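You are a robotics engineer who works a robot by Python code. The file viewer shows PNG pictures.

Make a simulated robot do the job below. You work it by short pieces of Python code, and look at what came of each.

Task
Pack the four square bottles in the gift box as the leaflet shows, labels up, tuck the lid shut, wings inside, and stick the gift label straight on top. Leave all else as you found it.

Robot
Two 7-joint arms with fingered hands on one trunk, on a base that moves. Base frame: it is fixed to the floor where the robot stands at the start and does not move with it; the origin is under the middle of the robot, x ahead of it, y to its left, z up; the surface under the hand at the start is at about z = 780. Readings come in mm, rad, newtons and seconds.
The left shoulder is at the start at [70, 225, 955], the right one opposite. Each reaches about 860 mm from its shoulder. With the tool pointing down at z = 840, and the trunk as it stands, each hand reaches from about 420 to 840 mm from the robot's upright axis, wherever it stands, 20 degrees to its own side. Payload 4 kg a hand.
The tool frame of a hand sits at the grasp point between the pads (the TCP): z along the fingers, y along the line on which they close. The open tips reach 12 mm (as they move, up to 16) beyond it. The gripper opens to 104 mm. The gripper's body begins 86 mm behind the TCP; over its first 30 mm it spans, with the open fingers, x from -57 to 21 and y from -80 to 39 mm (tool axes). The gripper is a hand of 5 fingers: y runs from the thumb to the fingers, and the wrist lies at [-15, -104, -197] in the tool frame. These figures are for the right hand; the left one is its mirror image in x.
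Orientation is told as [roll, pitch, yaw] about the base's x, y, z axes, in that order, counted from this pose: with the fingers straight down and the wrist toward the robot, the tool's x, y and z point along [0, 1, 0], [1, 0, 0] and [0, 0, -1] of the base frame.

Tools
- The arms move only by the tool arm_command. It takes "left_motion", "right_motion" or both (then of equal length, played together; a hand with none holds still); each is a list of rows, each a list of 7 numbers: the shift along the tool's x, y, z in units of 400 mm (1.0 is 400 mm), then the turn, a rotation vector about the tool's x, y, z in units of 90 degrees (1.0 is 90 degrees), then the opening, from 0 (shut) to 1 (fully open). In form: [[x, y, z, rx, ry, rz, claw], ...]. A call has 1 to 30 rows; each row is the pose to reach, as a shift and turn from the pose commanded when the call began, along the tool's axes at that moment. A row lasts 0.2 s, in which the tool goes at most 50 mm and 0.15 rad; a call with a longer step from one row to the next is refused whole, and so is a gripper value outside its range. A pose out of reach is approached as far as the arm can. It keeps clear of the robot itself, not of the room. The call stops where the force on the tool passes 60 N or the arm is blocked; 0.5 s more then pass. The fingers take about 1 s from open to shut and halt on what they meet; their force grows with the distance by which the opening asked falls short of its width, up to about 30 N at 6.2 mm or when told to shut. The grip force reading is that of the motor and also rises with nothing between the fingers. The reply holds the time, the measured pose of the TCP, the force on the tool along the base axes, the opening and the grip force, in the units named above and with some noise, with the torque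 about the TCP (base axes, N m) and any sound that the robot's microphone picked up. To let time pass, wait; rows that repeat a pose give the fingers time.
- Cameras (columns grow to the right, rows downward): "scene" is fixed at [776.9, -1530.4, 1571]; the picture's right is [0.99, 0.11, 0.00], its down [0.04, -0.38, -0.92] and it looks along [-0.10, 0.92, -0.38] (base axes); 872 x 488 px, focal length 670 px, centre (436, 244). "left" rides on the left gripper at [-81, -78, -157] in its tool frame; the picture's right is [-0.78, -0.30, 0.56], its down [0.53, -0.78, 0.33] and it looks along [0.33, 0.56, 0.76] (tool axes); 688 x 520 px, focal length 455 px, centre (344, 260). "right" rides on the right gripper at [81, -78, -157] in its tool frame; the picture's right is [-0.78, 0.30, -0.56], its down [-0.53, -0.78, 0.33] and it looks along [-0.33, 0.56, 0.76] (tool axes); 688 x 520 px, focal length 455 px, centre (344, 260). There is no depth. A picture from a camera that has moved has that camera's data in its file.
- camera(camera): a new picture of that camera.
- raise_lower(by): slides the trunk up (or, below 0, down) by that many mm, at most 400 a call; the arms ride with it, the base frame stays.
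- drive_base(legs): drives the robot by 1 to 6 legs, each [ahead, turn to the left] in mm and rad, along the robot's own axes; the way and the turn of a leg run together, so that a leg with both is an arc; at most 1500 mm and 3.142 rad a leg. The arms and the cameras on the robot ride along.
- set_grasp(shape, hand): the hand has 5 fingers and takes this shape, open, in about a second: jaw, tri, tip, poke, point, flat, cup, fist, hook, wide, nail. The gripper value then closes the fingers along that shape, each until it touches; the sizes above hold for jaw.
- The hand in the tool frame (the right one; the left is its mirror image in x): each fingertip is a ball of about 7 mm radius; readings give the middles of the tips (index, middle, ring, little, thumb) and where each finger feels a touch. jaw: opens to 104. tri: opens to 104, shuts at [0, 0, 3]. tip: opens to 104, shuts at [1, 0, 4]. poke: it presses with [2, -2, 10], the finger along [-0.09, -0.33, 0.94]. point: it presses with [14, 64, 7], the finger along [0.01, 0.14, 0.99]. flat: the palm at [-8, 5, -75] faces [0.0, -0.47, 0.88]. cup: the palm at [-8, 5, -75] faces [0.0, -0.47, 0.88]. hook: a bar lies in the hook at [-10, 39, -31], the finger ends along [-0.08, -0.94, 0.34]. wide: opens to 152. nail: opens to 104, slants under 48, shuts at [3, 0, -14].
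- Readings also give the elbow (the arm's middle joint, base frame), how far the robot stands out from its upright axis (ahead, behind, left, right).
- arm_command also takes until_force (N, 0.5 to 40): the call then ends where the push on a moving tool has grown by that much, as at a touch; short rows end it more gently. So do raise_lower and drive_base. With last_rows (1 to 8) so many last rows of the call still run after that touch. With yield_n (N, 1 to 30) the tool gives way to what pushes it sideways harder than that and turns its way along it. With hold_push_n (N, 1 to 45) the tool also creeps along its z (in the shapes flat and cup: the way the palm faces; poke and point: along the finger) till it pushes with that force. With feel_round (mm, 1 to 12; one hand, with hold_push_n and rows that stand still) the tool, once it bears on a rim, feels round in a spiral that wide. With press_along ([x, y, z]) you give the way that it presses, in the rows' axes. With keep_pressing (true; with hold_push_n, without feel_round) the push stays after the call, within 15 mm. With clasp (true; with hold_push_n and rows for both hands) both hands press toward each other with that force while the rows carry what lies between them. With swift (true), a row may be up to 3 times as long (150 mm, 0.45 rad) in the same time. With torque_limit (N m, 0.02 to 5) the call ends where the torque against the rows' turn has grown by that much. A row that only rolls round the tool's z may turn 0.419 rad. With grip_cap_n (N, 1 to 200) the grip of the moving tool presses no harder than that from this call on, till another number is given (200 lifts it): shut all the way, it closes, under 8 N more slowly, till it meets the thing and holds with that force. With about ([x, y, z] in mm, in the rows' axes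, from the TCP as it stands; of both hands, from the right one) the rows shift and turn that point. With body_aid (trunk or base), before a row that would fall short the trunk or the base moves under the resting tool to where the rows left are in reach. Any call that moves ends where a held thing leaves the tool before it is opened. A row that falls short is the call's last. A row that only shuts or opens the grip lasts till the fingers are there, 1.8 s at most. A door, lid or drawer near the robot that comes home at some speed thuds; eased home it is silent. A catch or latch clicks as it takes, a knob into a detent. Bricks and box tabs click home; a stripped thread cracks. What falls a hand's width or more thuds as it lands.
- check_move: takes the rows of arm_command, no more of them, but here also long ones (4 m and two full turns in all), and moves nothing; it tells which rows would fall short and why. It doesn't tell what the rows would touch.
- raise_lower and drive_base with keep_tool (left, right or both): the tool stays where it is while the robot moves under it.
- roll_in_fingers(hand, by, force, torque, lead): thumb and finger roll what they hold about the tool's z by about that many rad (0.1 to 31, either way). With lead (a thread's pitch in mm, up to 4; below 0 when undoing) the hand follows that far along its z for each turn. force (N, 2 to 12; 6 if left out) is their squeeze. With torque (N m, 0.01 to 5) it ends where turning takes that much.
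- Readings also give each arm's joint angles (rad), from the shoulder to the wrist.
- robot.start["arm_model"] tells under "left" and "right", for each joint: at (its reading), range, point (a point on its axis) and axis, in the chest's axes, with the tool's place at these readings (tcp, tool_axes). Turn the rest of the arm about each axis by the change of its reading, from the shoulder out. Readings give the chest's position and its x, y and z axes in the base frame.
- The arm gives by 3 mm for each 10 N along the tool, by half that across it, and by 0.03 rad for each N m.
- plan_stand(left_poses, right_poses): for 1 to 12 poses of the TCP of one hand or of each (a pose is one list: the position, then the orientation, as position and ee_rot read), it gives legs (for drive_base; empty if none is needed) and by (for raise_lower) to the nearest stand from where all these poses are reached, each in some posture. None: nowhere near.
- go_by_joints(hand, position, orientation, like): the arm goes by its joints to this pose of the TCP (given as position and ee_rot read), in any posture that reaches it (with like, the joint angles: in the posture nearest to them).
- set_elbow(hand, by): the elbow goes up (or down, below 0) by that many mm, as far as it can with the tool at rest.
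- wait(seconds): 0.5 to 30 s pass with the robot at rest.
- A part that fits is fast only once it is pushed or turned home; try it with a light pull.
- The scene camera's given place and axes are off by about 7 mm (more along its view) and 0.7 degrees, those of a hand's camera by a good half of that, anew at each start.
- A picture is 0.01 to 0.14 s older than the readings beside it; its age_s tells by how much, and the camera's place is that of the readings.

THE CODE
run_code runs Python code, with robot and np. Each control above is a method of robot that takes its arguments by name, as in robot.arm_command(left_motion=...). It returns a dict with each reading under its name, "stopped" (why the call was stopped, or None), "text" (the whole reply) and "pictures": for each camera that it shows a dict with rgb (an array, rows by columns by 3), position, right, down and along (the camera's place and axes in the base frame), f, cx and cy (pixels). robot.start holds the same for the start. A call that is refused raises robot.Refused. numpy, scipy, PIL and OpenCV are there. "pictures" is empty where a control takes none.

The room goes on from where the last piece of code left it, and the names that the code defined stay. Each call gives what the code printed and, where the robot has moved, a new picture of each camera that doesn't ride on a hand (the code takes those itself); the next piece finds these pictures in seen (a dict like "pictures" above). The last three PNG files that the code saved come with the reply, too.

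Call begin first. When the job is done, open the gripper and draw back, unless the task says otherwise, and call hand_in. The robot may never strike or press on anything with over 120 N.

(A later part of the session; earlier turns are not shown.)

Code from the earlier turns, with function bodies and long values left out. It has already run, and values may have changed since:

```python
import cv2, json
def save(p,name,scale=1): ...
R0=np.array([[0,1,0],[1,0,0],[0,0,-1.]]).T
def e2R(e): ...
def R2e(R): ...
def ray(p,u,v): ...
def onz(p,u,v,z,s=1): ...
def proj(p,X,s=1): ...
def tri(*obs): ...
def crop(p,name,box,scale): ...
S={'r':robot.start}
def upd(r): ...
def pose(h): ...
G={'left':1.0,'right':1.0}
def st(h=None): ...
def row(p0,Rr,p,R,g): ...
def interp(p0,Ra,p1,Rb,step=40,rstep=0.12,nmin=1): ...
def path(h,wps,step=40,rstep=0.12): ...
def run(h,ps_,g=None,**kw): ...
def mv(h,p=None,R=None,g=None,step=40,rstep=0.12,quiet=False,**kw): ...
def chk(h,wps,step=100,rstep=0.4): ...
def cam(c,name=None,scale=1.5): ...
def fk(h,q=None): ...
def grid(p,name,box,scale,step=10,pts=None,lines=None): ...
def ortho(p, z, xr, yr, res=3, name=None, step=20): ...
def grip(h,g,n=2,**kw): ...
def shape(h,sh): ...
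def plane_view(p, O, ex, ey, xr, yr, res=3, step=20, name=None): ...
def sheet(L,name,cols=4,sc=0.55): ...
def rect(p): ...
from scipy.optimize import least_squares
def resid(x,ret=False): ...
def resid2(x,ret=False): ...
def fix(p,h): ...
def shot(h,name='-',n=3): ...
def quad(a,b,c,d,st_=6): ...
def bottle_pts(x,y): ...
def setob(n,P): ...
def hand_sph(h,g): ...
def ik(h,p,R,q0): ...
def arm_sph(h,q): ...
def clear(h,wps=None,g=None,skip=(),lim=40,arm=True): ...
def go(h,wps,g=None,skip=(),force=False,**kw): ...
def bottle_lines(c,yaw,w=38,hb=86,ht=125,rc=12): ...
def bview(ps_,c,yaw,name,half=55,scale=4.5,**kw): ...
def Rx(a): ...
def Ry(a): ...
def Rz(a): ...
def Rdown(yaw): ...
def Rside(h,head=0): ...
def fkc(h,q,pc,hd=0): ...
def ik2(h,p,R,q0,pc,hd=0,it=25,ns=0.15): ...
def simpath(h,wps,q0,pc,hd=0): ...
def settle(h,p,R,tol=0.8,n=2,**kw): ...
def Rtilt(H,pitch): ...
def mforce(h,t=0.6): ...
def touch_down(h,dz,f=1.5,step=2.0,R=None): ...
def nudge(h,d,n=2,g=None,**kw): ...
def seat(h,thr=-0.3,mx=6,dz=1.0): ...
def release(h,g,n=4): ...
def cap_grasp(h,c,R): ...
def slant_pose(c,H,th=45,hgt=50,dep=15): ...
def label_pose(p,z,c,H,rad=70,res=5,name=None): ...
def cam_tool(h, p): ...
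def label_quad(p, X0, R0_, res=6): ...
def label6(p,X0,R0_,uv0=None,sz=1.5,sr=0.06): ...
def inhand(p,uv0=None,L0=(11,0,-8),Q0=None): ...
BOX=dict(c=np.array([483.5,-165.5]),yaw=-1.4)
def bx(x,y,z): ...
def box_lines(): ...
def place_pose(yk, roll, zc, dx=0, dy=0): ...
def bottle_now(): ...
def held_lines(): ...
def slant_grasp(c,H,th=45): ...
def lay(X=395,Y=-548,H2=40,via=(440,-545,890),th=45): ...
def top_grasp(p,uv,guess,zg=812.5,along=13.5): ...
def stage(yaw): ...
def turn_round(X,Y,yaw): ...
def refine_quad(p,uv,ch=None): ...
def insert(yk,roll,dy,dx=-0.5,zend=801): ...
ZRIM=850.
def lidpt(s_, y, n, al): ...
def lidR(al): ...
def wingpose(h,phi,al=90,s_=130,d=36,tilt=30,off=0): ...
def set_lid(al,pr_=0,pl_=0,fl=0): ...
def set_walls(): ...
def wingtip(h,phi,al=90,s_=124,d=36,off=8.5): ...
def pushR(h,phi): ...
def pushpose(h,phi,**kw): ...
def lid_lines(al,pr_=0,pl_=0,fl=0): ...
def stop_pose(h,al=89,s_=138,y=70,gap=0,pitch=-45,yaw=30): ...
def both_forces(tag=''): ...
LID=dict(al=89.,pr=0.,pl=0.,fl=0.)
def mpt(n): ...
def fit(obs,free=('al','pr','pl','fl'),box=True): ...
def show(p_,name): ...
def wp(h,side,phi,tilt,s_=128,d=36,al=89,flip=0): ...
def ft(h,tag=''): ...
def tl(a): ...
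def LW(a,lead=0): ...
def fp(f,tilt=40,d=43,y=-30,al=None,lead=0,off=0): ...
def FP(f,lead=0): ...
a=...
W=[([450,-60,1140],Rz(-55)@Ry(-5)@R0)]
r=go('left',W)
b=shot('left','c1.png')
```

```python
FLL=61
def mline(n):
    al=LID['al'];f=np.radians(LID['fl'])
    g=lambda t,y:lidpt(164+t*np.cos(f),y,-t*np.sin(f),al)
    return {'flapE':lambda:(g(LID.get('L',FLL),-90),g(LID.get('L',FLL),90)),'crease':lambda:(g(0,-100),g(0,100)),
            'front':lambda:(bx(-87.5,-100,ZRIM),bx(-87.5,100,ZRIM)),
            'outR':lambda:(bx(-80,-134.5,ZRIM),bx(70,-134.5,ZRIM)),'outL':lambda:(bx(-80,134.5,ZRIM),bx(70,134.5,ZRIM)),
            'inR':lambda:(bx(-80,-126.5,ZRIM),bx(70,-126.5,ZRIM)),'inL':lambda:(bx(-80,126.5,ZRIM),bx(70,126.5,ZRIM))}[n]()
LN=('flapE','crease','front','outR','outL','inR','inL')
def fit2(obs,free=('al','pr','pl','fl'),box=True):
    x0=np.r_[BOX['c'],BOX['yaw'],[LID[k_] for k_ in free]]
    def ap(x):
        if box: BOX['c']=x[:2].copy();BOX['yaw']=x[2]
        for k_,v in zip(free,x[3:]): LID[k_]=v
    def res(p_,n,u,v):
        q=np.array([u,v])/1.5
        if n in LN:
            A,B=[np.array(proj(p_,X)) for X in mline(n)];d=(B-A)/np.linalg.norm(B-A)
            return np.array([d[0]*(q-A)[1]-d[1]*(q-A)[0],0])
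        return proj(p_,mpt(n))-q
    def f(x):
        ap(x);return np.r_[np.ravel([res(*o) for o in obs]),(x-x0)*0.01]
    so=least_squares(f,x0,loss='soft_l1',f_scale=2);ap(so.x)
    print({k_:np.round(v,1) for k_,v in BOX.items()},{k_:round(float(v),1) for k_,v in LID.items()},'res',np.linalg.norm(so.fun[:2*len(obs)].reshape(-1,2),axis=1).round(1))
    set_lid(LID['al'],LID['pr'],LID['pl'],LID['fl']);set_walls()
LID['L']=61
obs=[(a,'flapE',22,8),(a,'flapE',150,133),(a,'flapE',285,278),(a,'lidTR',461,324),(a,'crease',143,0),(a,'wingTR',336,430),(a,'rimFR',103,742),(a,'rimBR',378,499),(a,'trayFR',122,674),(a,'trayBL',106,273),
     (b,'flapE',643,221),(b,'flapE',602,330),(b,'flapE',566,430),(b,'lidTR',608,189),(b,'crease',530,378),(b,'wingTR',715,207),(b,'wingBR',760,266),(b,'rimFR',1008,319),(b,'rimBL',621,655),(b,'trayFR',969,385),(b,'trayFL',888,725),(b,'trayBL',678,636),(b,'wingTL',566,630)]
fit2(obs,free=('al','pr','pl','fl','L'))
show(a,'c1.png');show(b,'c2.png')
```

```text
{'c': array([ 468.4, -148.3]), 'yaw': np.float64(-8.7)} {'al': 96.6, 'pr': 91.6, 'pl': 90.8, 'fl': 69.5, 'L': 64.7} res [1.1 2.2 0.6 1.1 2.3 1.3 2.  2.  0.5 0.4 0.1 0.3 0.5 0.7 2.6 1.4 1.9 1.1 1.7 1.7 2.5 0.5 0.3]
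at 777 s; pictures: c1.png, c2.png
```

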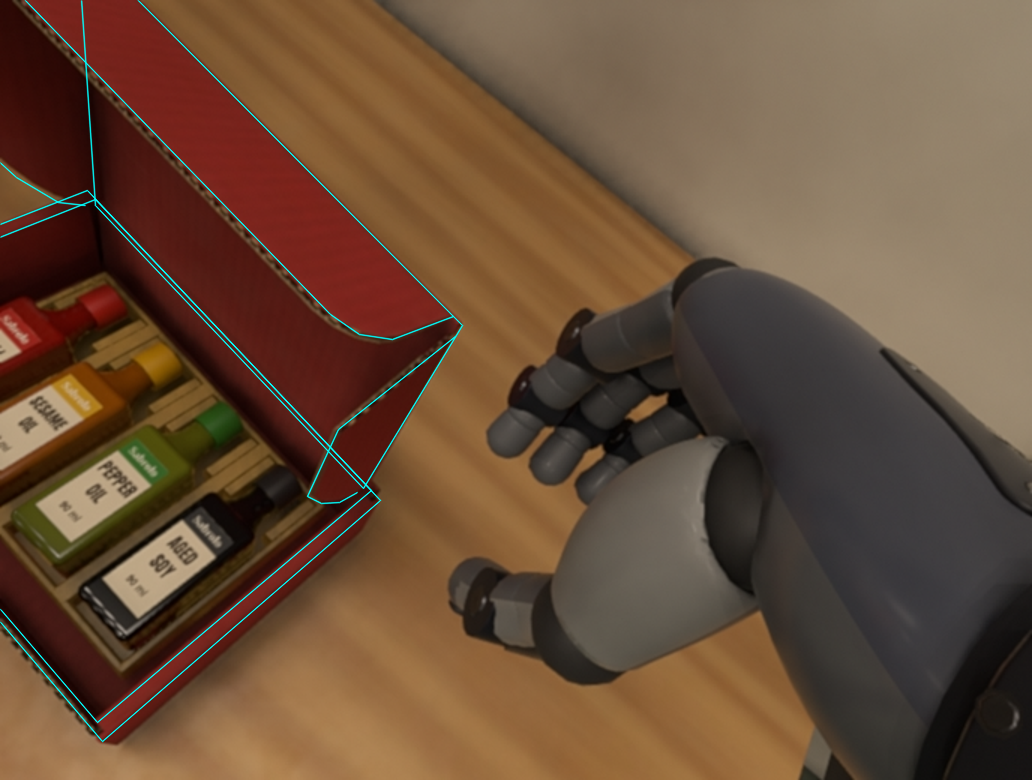

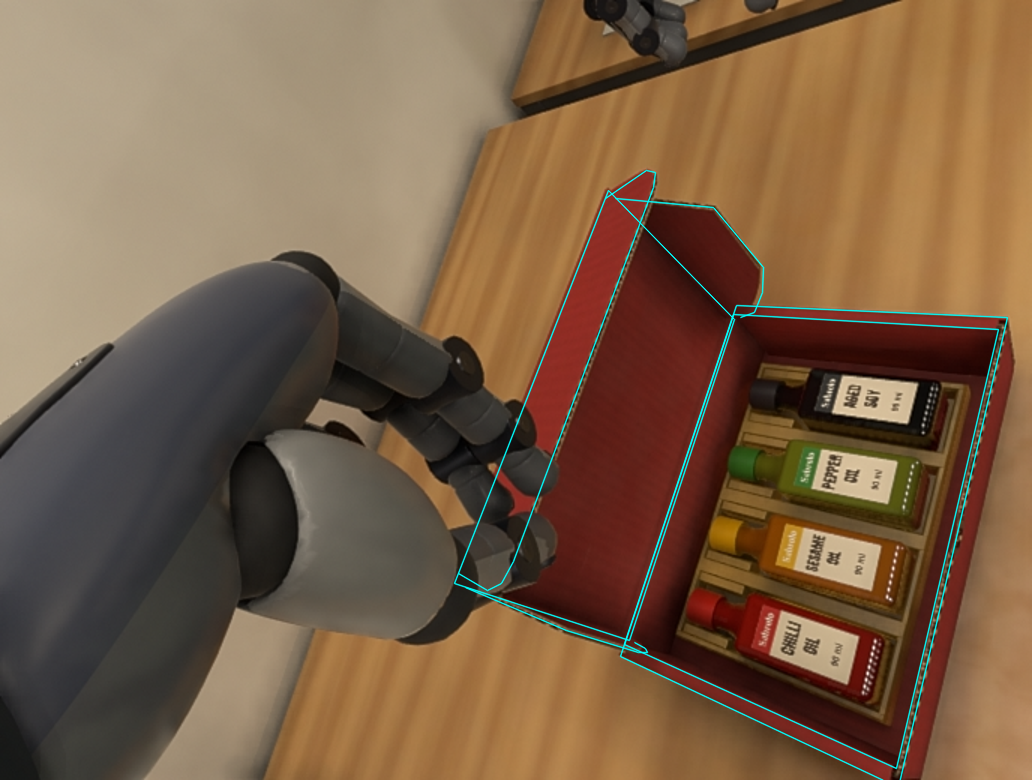

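```python
r=go('left',[([500,110,1200],Rz(-55)@Ry(-5)@R0)])
AL=float(LID['al'])
grip('right',44/104,2); st('right')
print([k for k in S['r'] if 'right' in k])
def tips(h):
    k=[k for k in S['r'] if k.startswith(h) and 'tip' in k][0]
    return np.array(S['r'][k],float)
p,R=pose('right'); print(((tips('right')-p)@R).round(1))
def TT(f,d=45):
    a_=np.radians(f); return d*np.sin(a_)-8.5*np.cos(a_), d*np.cos(a_)+8.5*np.sin(a_)
def HP(f,gap,d=45,y=0,up=0):
    u,w=TT(f,d); R=lidR(AL)@R0
    return lidpt(164+w+up,y,-u,AL)-R@np.array([0,-gap/2-8,2.5]),R
p1,R1=HP(70,44,up=45)
W=[([500,-300,1110],e2R([0.1,0.05,0.05])),(p1,R1)]
print(p1,chk('right',W+[HP(135,32)])); clear('right',W)
```

```text
left t=778.6 p [ 497.   108.2 1201.9] e [-0.007 -0.087 -0.961] F [ 0.1 -0.4  0.5] T [ 0.02 -0.02 -0.01] gap 2.5 gf 0.1 | stop: None
clear: {} ikerr 0.0 elbow [ 277.  480. 1386.] q [ 2.13  0.94 -1.87  2.07  1.83 -0.83  0.15]
right t=779.6 p [ 470.  -339.  1059.7] e [0.253 0.    0.251] F [ 0.3  0.4 -0.3] T [ 0.   -0.01  0.02] gap 44.8 gf 0.1 | stop: None
['right_position', 'right_ee_rot', 'right_wrist_force', 'right_mean force', 'right_wrist_torque', 'right_finger_gap', 'right_gripper_force', 'right_shape', 'right_fingertips', 'right_joint angles', 'right_elbow', "right joints allow a turn about the tool's z of"]
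[[ 192.6 -356.8 1139.3]
 [ 196.2 -375.1 1141.4]
 [ 200.4 -390.  1144.9]
 [ 202.6 -403.6 1159.7]
 [ 138.6 -378.6 1127.1]]
[ 563.535 -162.838 1084.397] every row is in reach
right fingertips at the last pose, as now bent (base frame): [[577.0, -157.0, 984.0], [575.0, -175.0, 984.0], [574.0, -191.0, 987.0], [574.0, -206.0, 1000.0], [518.0, -155.0, 992.0]]
clear: {} ikerr 0.0 elbow [ 343. -421. 1182.] q [ 1.15  0.69 -1.01  1.96  0.85 -1.76  1.15]
at 780 s; pictures: scene
```

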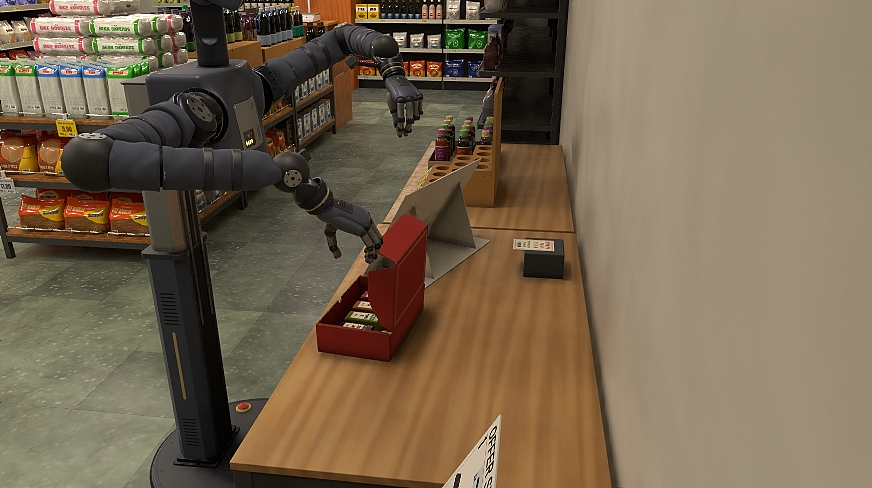

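```python
print(S['r']['right_fingertips'])
r=go('right',W)
p,R=HP(70,44,up=12); mv('right',p,R,step=15)
a=shot('right','-'); show(a,'c1.png')
b=shot('left','-'); show(b,'c2.png')
print(S['r']['right_fingertips'])
```

```text
[[7.2, 29.2, 4.9], [-11.5, 28.6, 3.7], [-27.2, 29.7, 1.4], [-41.8, 31.9, -12.4], [-0.1, -29.8, 3.2]]
right t=782.1 p [ 564.5 -161.5 1083.2] e [-0.003  0.112 -0.157] F [0.  0.4 0.3] T [-0.01 -0.01  0.  ] gap 44.8 gf 0.0 | stop: None
clear: {} ikerr 0.0 elbow [ 343. -415. 1170.] q [ 1.11  0.66 -0.96  1.96  0.81 -1.79  1.12]
right t=783.3 p [ 558.1 -162.6 1052.8] e [ 0.     0.119 -0.147] F [0.3 0.  0.6] T [0.   0.   0.01] gap 44.8 gf 0.1 | stop: None
[[7.2, 29.2, 4.9], [-11.5, 28.6, 3.7], [-27.2, 29.7, 1.4], [-41.8, 31.9, -12.4], [-0.1, -29.8, 3.2]]
at 783 s; pictures: scene, c1.png, c2.png
```

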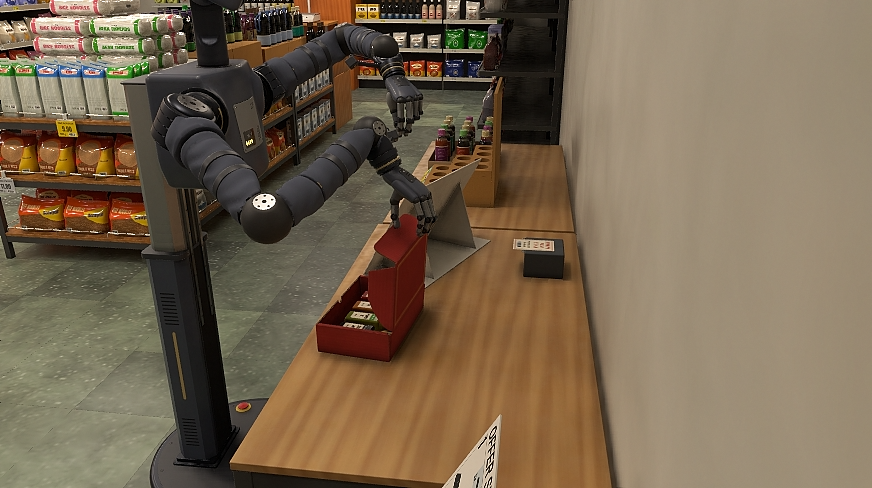

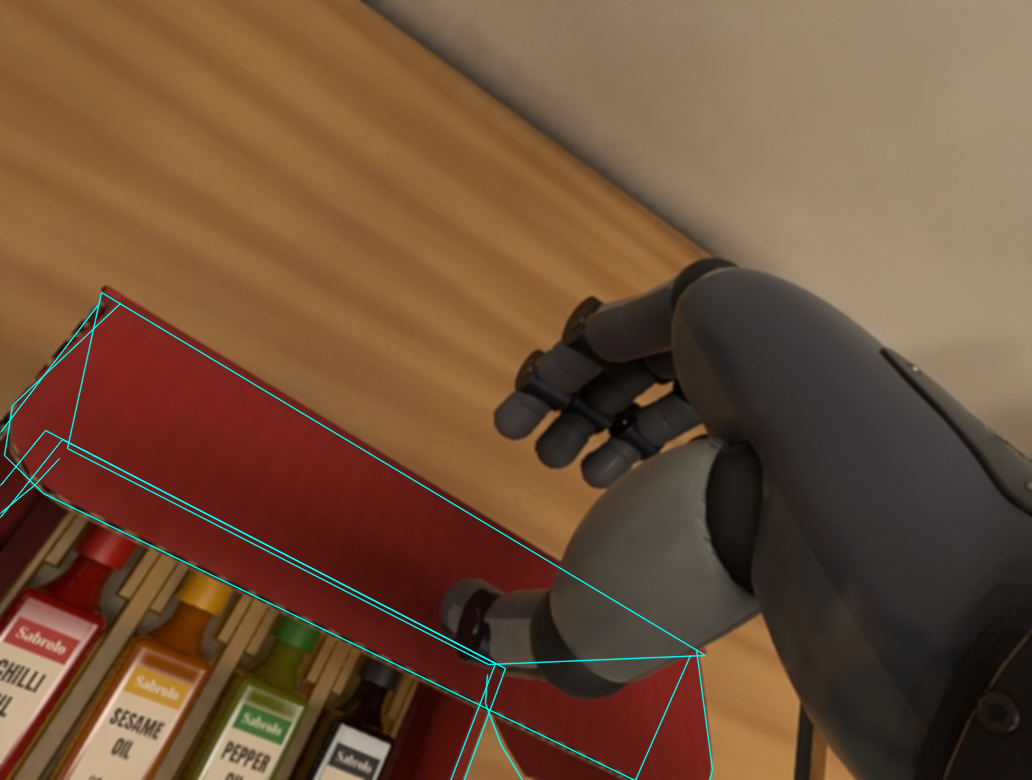

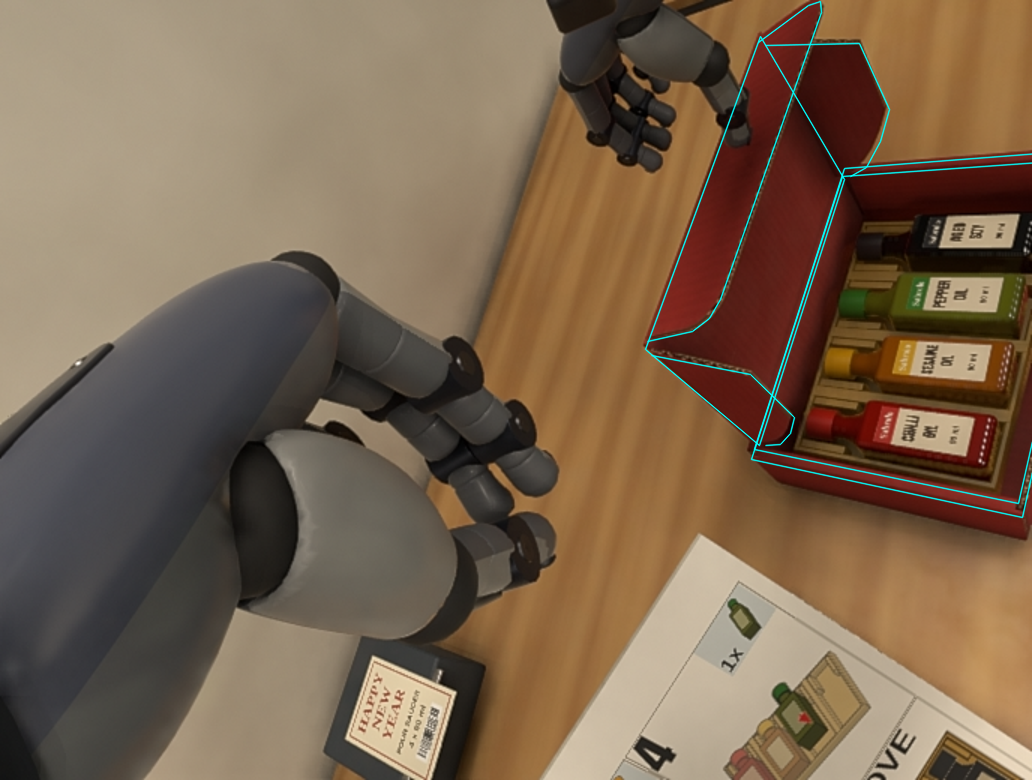

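```python
for fs in ([70,76,82],[88,94,100],[106,112]):
    run('right',path('right',[HP(f,44) for f in fs],4,0.05)); st('right')
a=shot('right','-'); LID['fl']=112; show(a,'c1.png')
b=shot('left','-'); show(b,'c2.png')
print(S['r']['text'][:1500] if 'text' in S['r'] else '')
```

```text
right t=785.2 p [ 554.5 -162.1 1032.6] e [ 0.001  0.119 -0.147] F [-0.4 -0.6  1.4] T [0.01 0.12 0.01] gap 44.9 gf 0.0 | stop: None
right t=786.9 p [ 549.3 -158.7 1018.3] e [ 0.004  0.114 -0.153] F [-0.9 -1.6  4.1] T [0.01 0.11 0.07] gap 44.8 gf 0.0 | stop: None
right t=788.2 p [ 549.6 -160.2 1009.9] e [-0.002  0.116 -0.155] F [-0.9  2.1  5.4] T [-0.01  0.17 -0.06] gap 44.8 gf 0.0 | stop: None
time: 788.2
left_position: [497.6, 109.1, 1201.8]
left_ee_rot: [-0.005, -0.087, -0.954]
left_wrist_force: [-0.5, -0.1, 0.7]
left_wrist_torque: [0.03, -0.01, -0.02]
left_finger_gap: 2.5
left_gripper_force: 0.0
left_shape: tri
left_fingertips: [[-8.6, 8.9, 3.8], [8.8, 7.6, 4.1], [24.8, -7.0, -55.2], [36.1, -7.8, -61.8], [-0.4, -9.1, 2.8]]
left_joint angles: [2.129, 0.941, -1.876, 2.072, 1.819, -0.829, 0.168]
left_elbow: [274.8, 481.6, 1386.5]
right_position: [549.6, -160.2, 1009.9]
right_ee_rot: [-0.002, 0.116, -0.155]
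right_wrist_force: [-0.9, 2.1, 5.4]
right_wrist_torque: [-0.01, 0.17, -0.06]
right_finger_gap: 44.8
right_gripper_force: 0.0
right_shape: jaw
right_fingertips: [[7.2, 29.2, 4.9], [-11.5, 28.6, 3.7], [-27.2, 29.7, 1.4], [-41.8, 31.9, -12.4], [0.6, -30.1, 2.8]]
right_touch: [-, -, -, -, [-1.8, -31.2, 10.6]]
right_joint angles: [0.953, 0.695, -1.019, 1.995, 0.679, -1.672, 1.166]
right_elbow: [317.7, -423.2, 1137.5]
right joints allow a turn about the tool's z of: [1.92, -3.84]
trunk travel left (down, up): [-778.0, 162.0]
robot x, y, heading: [27.4, -2.1, -0.0]
stands out: [589.0, 270.0, 553.0, 498.0]
chest position: [25.9, 0.5, 1280.9]
chest axes: [[1.0, -0.0004, 0.0004], [0.0004, 1.0, -0.0005], [-0.0004, 0.0005, 1.0]]
at 788 s; pictures: scene, c1.png, c2.png
```

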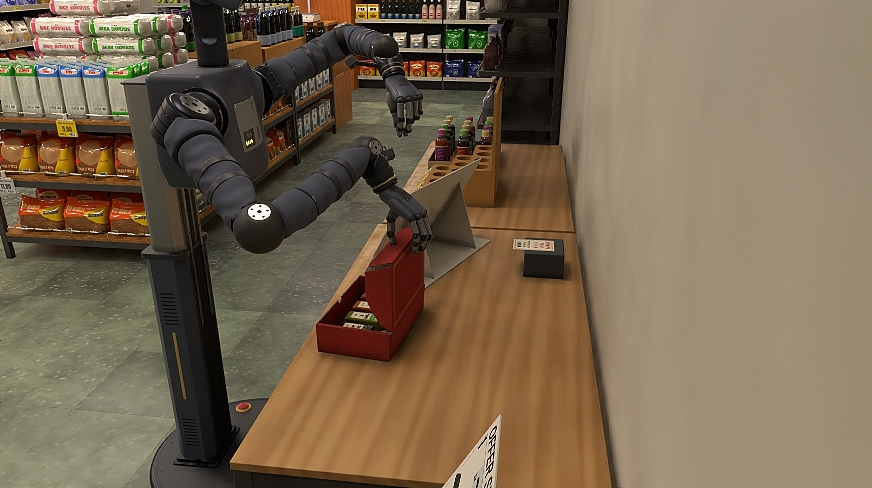

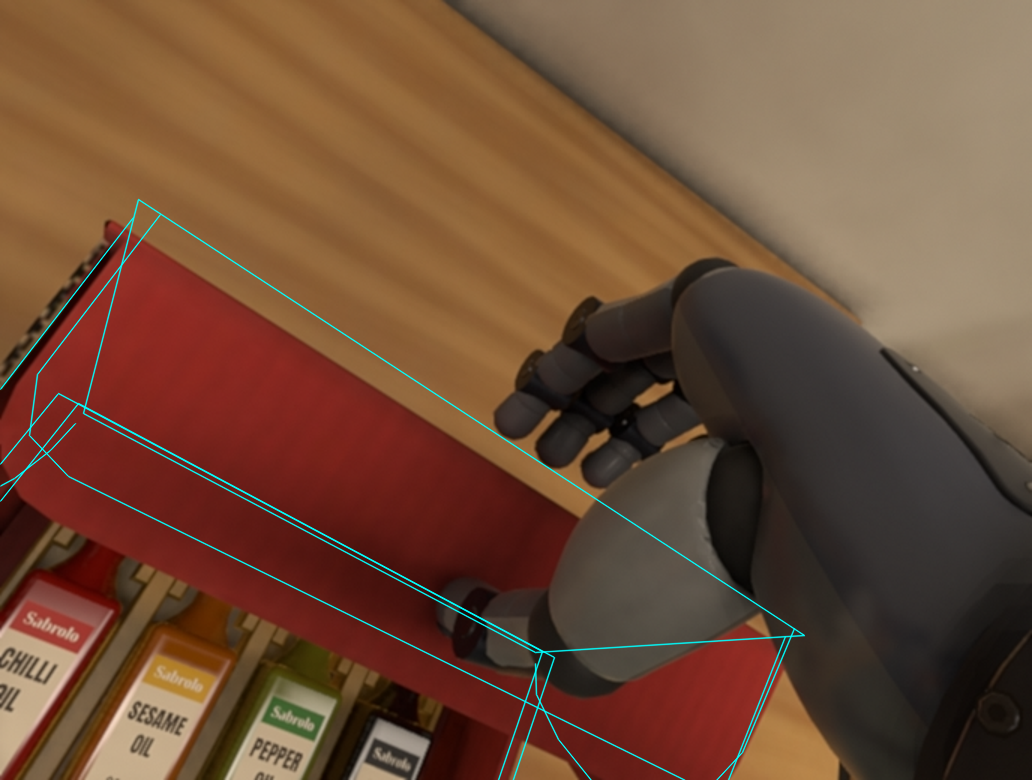

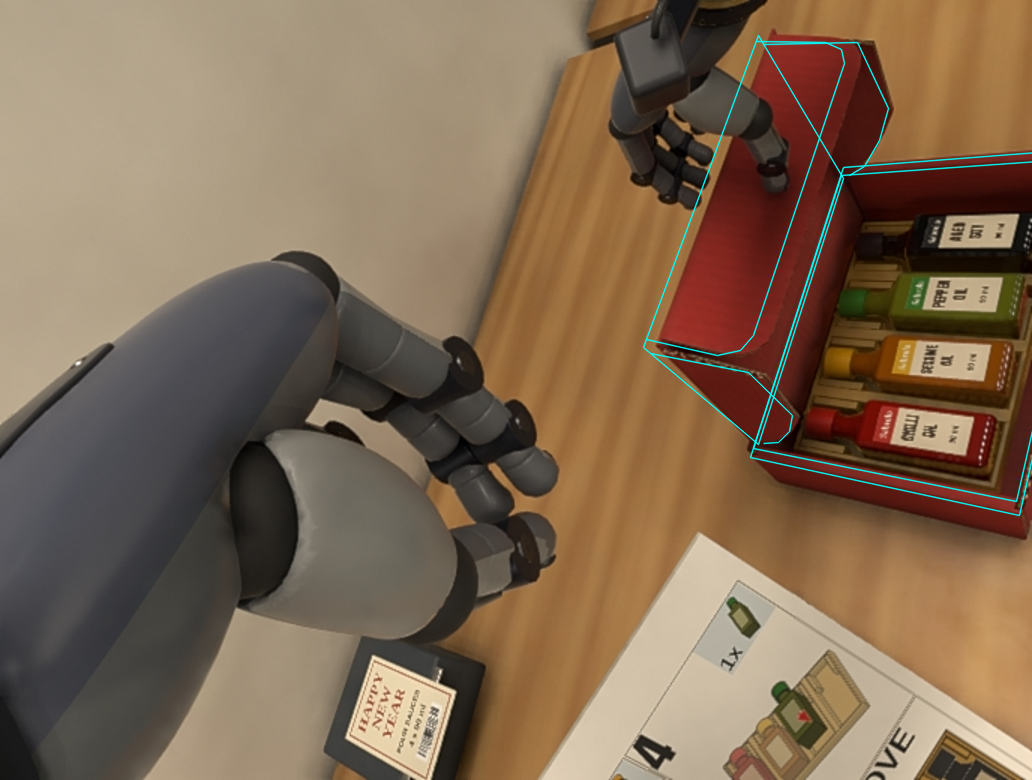

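```python
LID['L']=63
def edge_pts(p_,n,span=(0.1,0.9),N=12,w=14):
    # strongest colour step near a model line, for checking by eye
    A,B=[np.array(proj(p_,X)) for X in mline(n)];d=(B-A)/np.linalg.norm(B-A);nn=np.array([-d[1],d[0]])
    im=cv2.GaussianBlur(np.asarray(p_['rgb']).astype(np.float32),(0,0),0.8);out=[]
    for t in np.linspace(*span,N):
        c=A+(B-A)*t;ks=np.arange(-w,w+.1,0.5)
        pr_=0
        for o in np.arange(-4,5):
            q=c+d*o+ks[:,None]*nn
            pr_=pr_+cv2.remap(im,(q[:,0]-0.5).astype(np.float32)[None],(q[:,1]-0.5).astype(np.float32)[None],cv2.INTER_LINEAR)[0]
        g=np.linalg.norm(np.gradient(pr_,axis=0),axis=1);out.append((c+ks[g.argmax()]*nn)*1.5)
    return np.array(out).round()
obs=[(a,'lidTL',108,221),(a,'flapE',100,531),(a,'flapE',300,630),(a,'flapE',500,727),(a,'crease',578,517),(b,'lidTR',770,32),(b,'lidTL',657,343),(b,'flapE',830,137),(b,'flapE',790,262),(b,'wingTR',873,42)]
fit2(obs,free=('al','fl'),box=False)
show(a,'c1.png');show(b,'c2.png')
def thumb_uw(h='right'):
    p,R=pose(h);T=p+R@tips(h)[4];Fi=p+R@tips(h)[1];L=lidR(LID['al']);o=lidpt(164,0,0,LID['al'])
    t=L.T@(T-o);f_=L.T@(Fi-o);u,w=-t[0],t[2];rr=np.hypot(u,w);d=np.sqrt(rr**2-8.5**2)
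    print('thumb u,w %.1f %.1f d %.1f f %.1f | finger u,w %.1f %.1f'%(u,w,d,np.degrees(np.arctan2(u,w)+np.arcsin(8.5/rr)),-f_[0],f_[2]))
thumb_uw()
```

```text
{'c': array([ 468.4, -148.3]), 'yaw': np.float64(-8.7)} {'al': 93.6, 'pr': 91.6, 'pl': 90.8, 'fl': 116.9, 'L': 63.0} res [4.6 2.4 0.4 2.  0.1 0.2 3.7 4.2 3.7 2.3]
thumb u,w 36.7 -5.4 d 36.1 f 111.6 | finger u,w -21.8 -9.4
at 788 s; pictures: c1.png, c2.png
```

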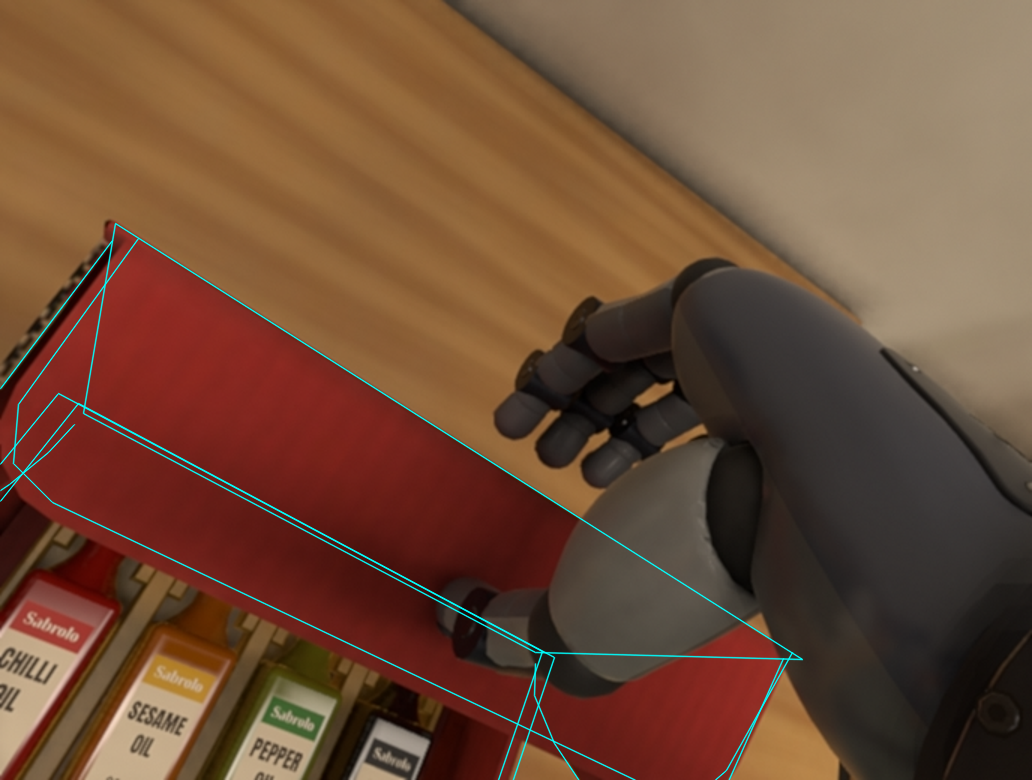

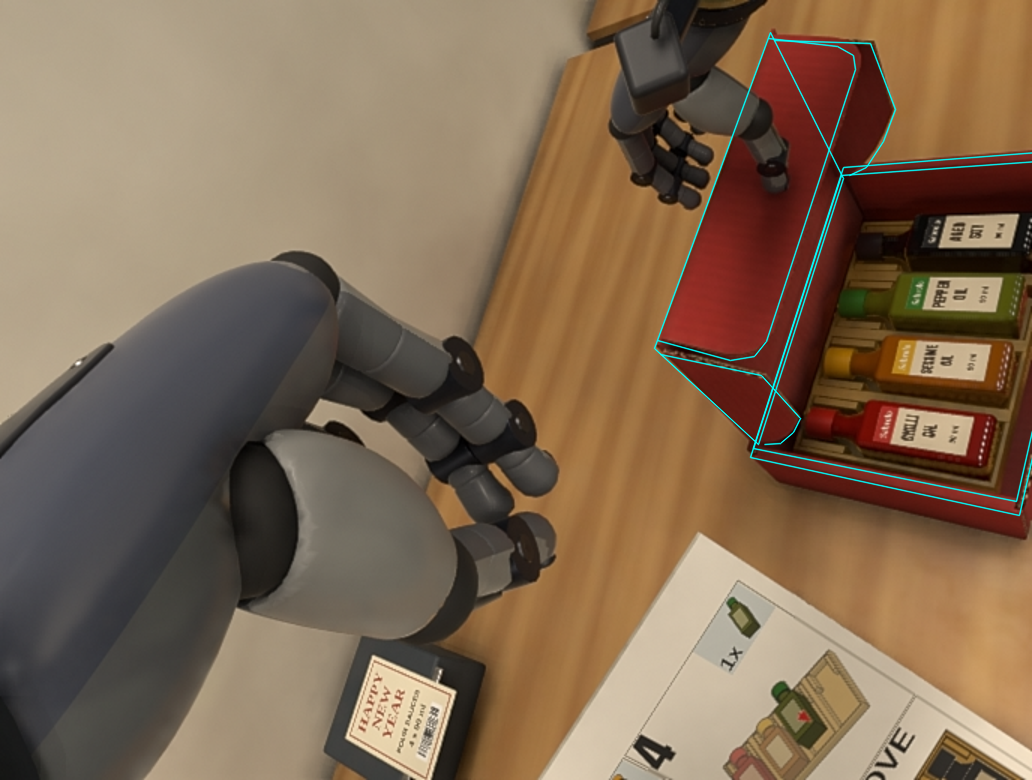

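```python
AL=93.6
def runs(h,seq,**kw):
    p0,Rr=pose(h); G[h]=float(seq[-1][2])
    return upd(robot.arm_command(**{h+'_motion':[row(p0,Rr,p,R,float(g)) for p,R,g in seq]},**kw))
Rk=pose('right')[1]
def HQ(f,gap,d,y=0,up=0,R=None):
    u,w=TT(f,d); R=Rk if R is None else R
    return lidpt(164+w+up,y,-u,AL)-R@np.array([0,-gap/2-7.5,3]),R,gap/104
print(HQ(112,44.8,36)[0],pose('right')[0])
seq=[HQ(f,g,d,y=1.5) for f,g,d in [(116,40,35.5),(121,35.5,35),(126,31,34.3),(130,27,33.7)]]
runs('right',seq+[seq[-1]]); st('right'); print(S['r']['right_touch'])
a=shot('right','-'); b=shot('left','-')
thumb_uw(); LID['fl']=130
show(a,'c1.png');show(b,'c2.png')
```

```text
[ 549.464 -160.793 1009.898] [ 549.6 -160.2 1009.9]
right t=789.5 p [ 544.2 -158.1 1001.3] e [-0.004  0.113 -0.154] F [-1.5  0.2  6.8] T [ 0.04  0.15 -0.03] gap 30.5 gf 4.9 | stop: None
[[5.8, 15.0, 4.5], None, None, None, [-2.0, -16.1, 7.8]]
thumb u,w 30.0 -14.2 d 32.1 f 130.2 | finger u,w -9.8 -17.3
at 790 s; pictures: scene, c1.png, c2.png
```

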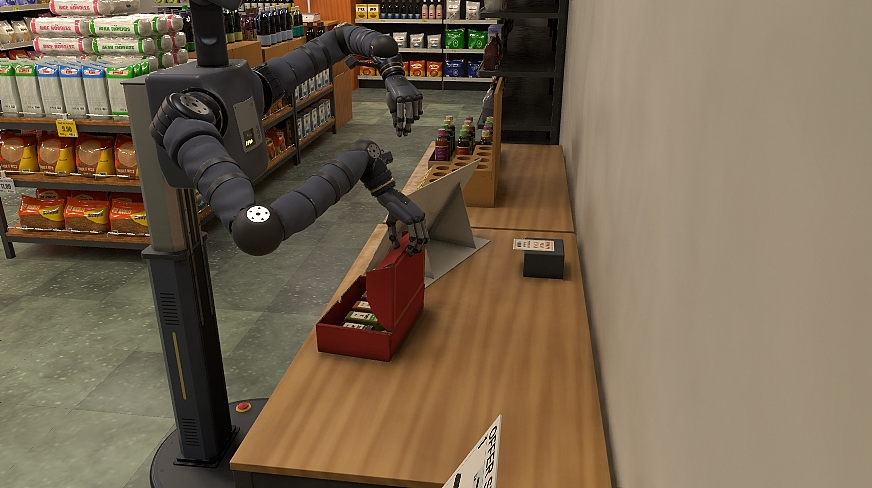

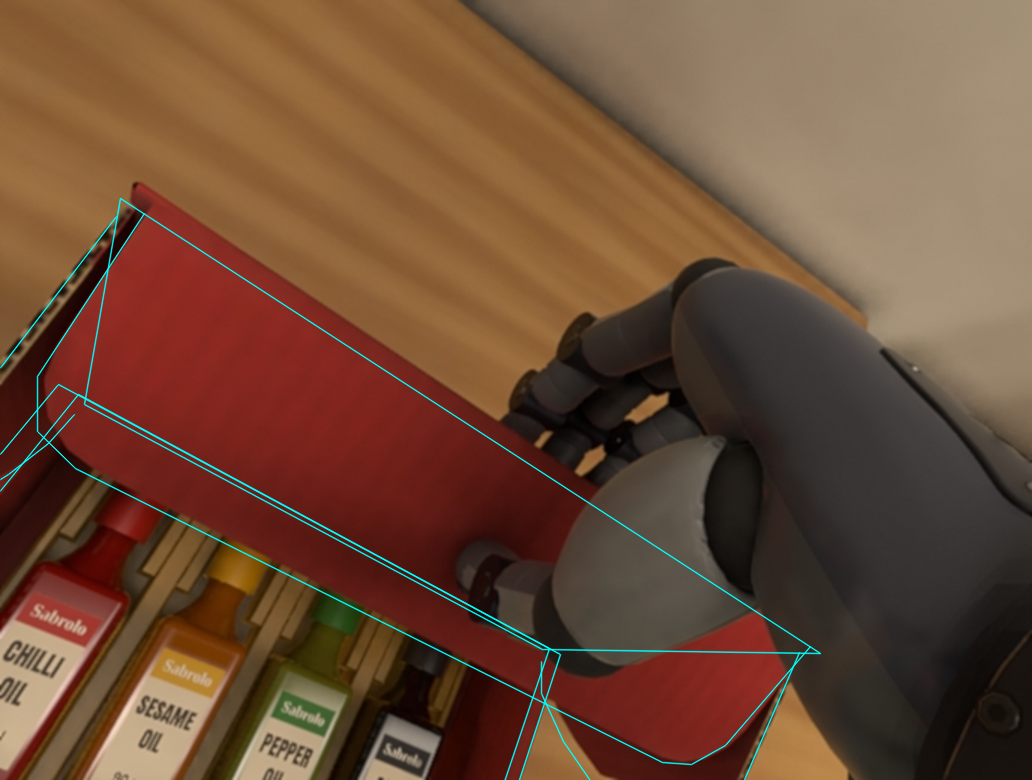

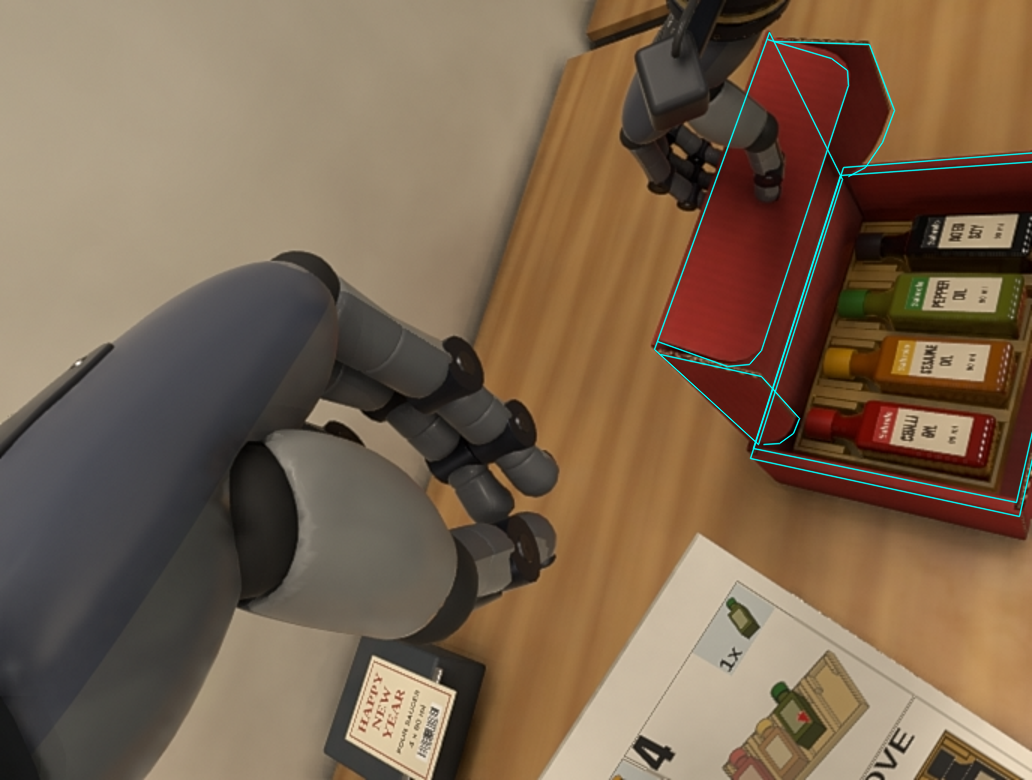

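```python
seq=[HQ(f,g,d,y=1.5) for f,g,d in [(124,35,34.5),(116,40,35.5),(108,45,36.5),(100,45,38),(92,45,39)]]
runs('right',seq); st('right')
p,R=pose('right'); mv('right',p+[0,0,25],R,step=10)
a=shot('right','-'); b=shot('left','-')
LID['fl']=101;LID['al']=96
show(a,'c1.png');show(b,'c2.png')
```

```text
right t=791.1 p [ 550.7 -159.5 1019.4] e [-0.004  0.115 -0.153] F [ 1.3 -0.3  1.6] T [ 0.    0.04 -0.02] gap 48.0 gf 0.1 | stop: None
right t=792.8 p [ 549.6 -161.5 1043.1] e [-0.004  0.114 -0.153] F [ 0.6 -0.2 -0.3] T [-0.02 -0.03 -0.01] gap 44.5 gf 0.1 | stop: None
at 793 s; pictures: scene, c1.png, c2.png
```

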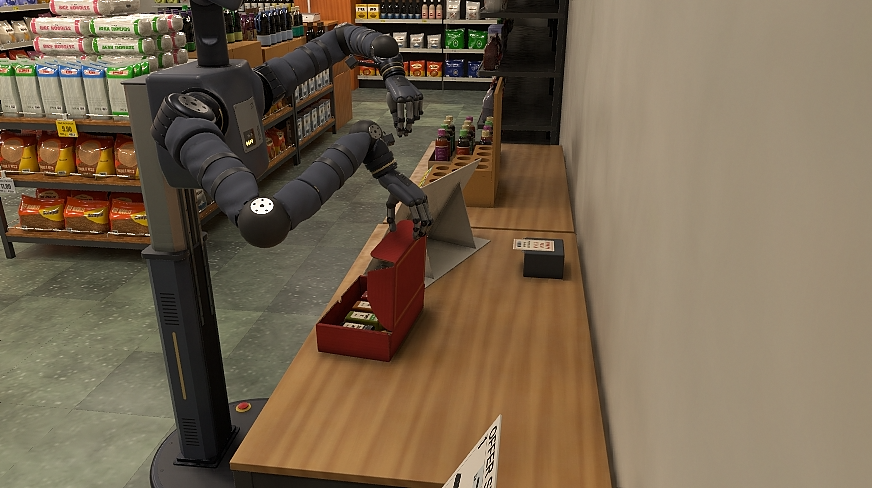

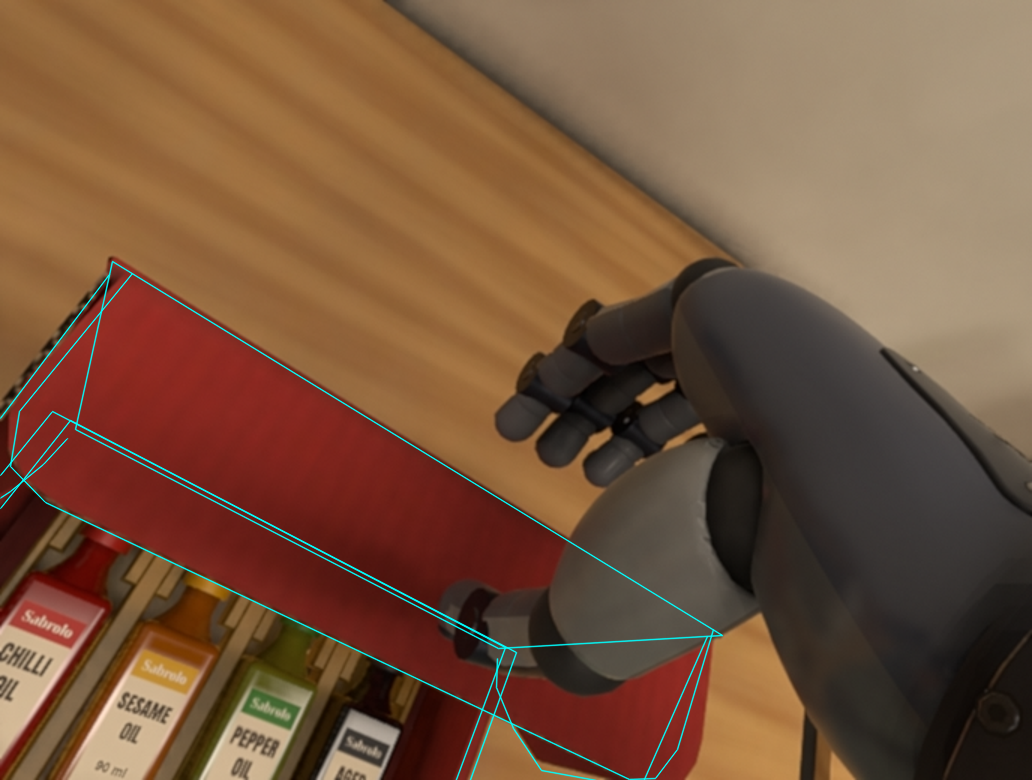

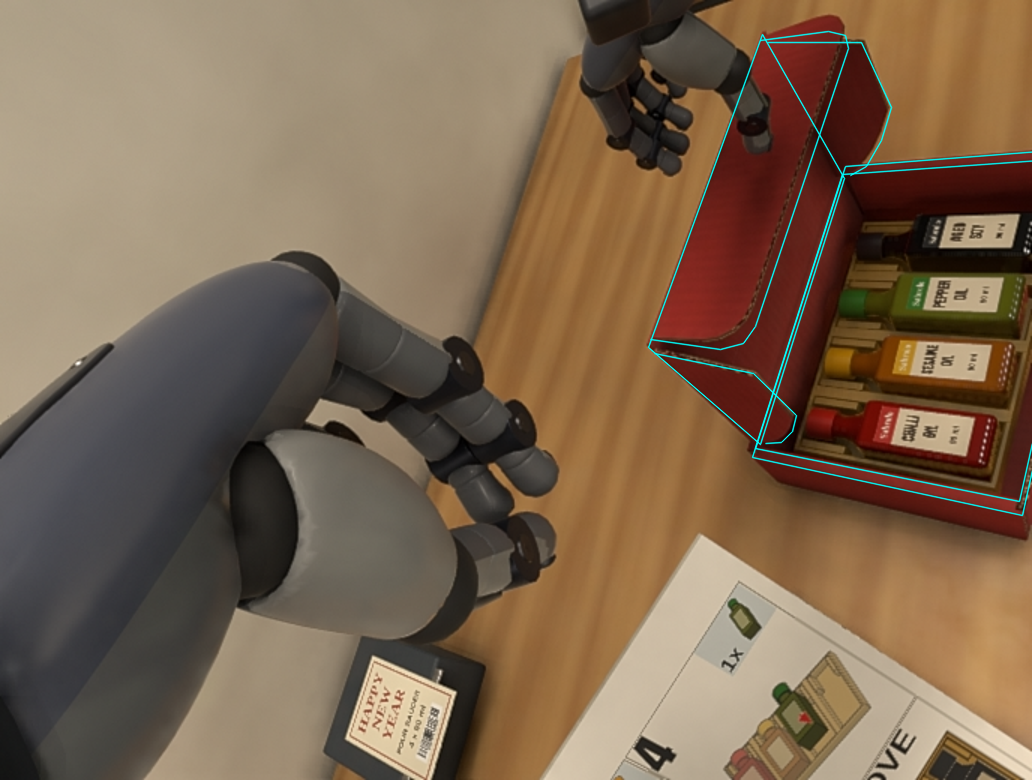

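```python
obs=[(a,'lidTL',111,258),(a,'flapE',100,526),(a,'flapE',300,623),(a,'flapE',500,718),(a,'crease',570,540),(b,'lidTR',763,35),(b,'lidTL',651,342),(b,'flapE',836,57),(b,'flapE',797,171),(b,'flapE',756,290),(b,'wingTR',862,42),(b,'wingTL',752,373)]
fit2(obs,free=('al','fl'),box=False)
grid(b,'c2.png',(410,0,688,300),3.5,0,lines=lid_lines(LID['al'],LID['pr'],LID['pl'],LID['fl']));
grid(b,'c1.png',(410,0,688,300),3.5,0);
```

```text
{'c': array([ 468.4, -148.3]), 'yaw': np.float64(-8.7)} {'al': 96.2, 'pr': 91.6, 'pl': 90.8, 'fl': 87.3, 'L': 63.0} res [1.9 1.4 0.1 0.  0.  1.  4.4 1.  0.5 0.2 0.8 0.6]
at 793 s; pictures: c2.png, c1.png
```

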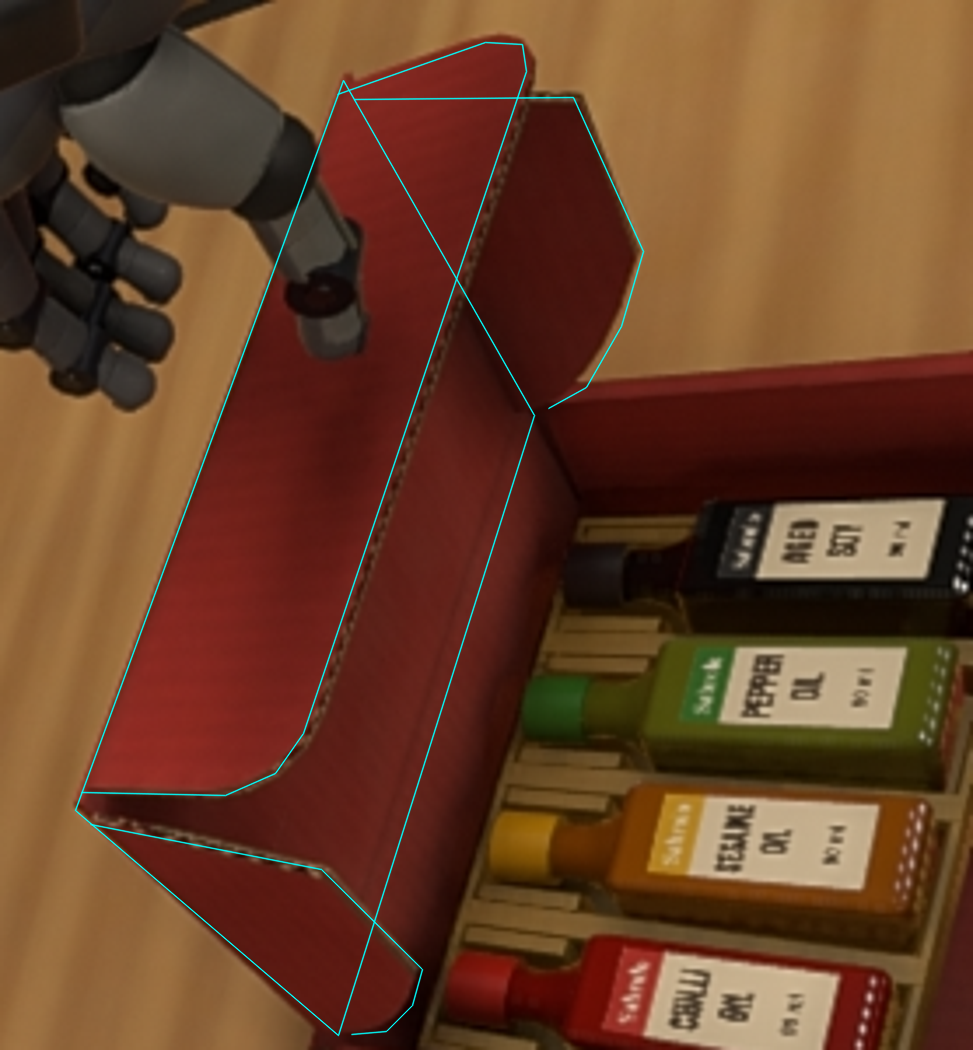

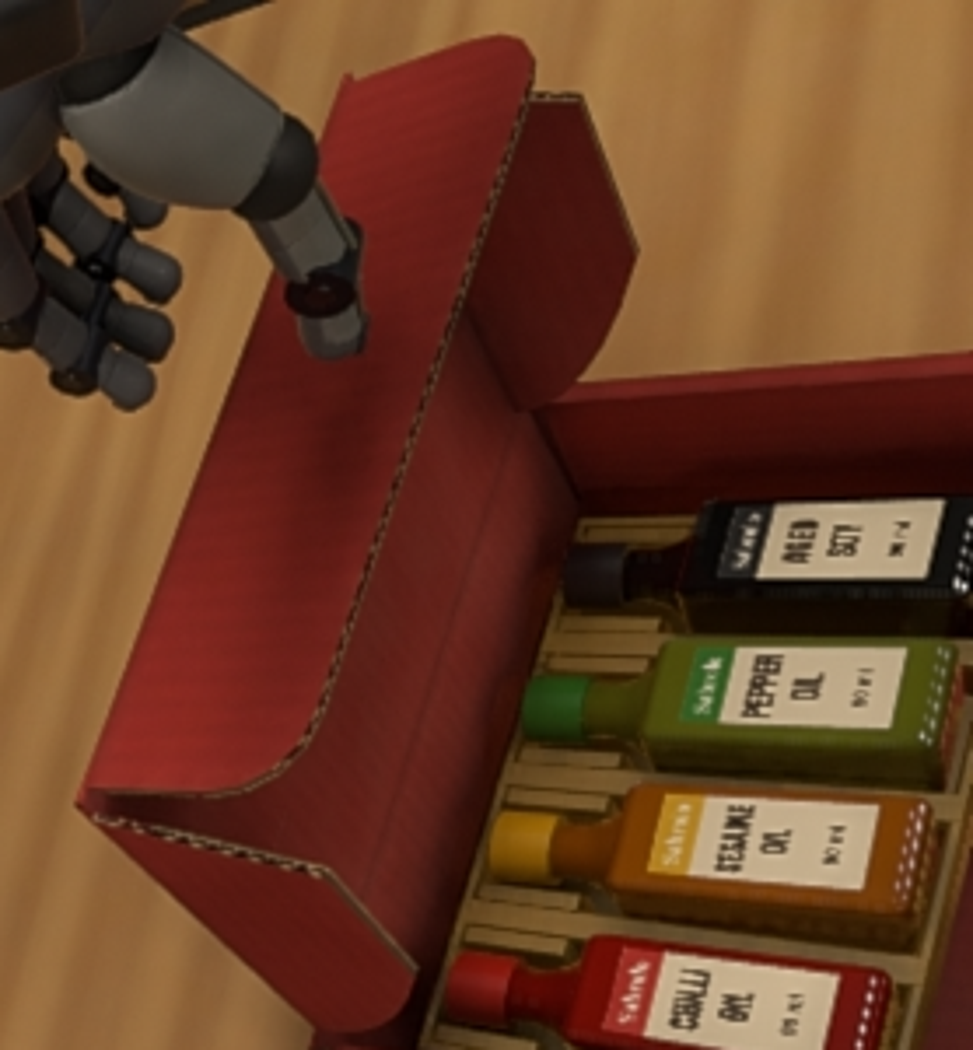

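```python
def GP(al,rho,wf,D=46.2,y=0,uf=9.5):
    R=lidR(al)@Ry(rho)@R0
    return lidpt(164+wf,y,uf,al)-R@np.array([0,D/2-0.3,4]),R
def arcp(al):
    t=np.clip((95-al)/50,0,1); return GP(al,12.8*t,-11-2*t)
W=[arcp(al) for al in (95,85,75,65,55,45,35,27,22,18)]
print(chk('right',W))
clear('right',W,g=31,skip=('lid',))
print([w[0].round() for w in W])
am=robot.start['arm_model']['right']
print([j['range'] for j in (am['joints'] if 'joints' in am else [v for v in am.values() if isinstance(v,dict)])] if isinstance(am,dict) else am)
```

```text
every row is in reach
right fingertips at the last pose, as now bent (base frame): [[410.0, -133.0, 912.0], [408.0, -150.0, 913.0], [402.0, -165.0, 915.0], [391.0, -179.0, 923.0], [378.0, -134.0, 862.0]]
clear: {('hand', 'walls'): (10.4, 'wp', 17, 'sph', 15)} ikerr 0.0 elbow [ 195. -403. 1020.] q [ 0.38  0.62 -1.8   1.91 -1.34 -1.85  1.89]
[array([ 546., -160., 1008.]), array([ 520., -156., 1006.]), array([ 493., -152., 1000.]), array([ 468., -148.,  989.]), array([ 446., -145.,  974.]), array([ 426., -142.,  955.]), array([ 410., -139.,  932.]), array([ 400., -138.,  912.]), array([ 395., -137.,  899.]), array([ 392., -137.,  888.])]
[]
at 793 s; pictures: scene
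```

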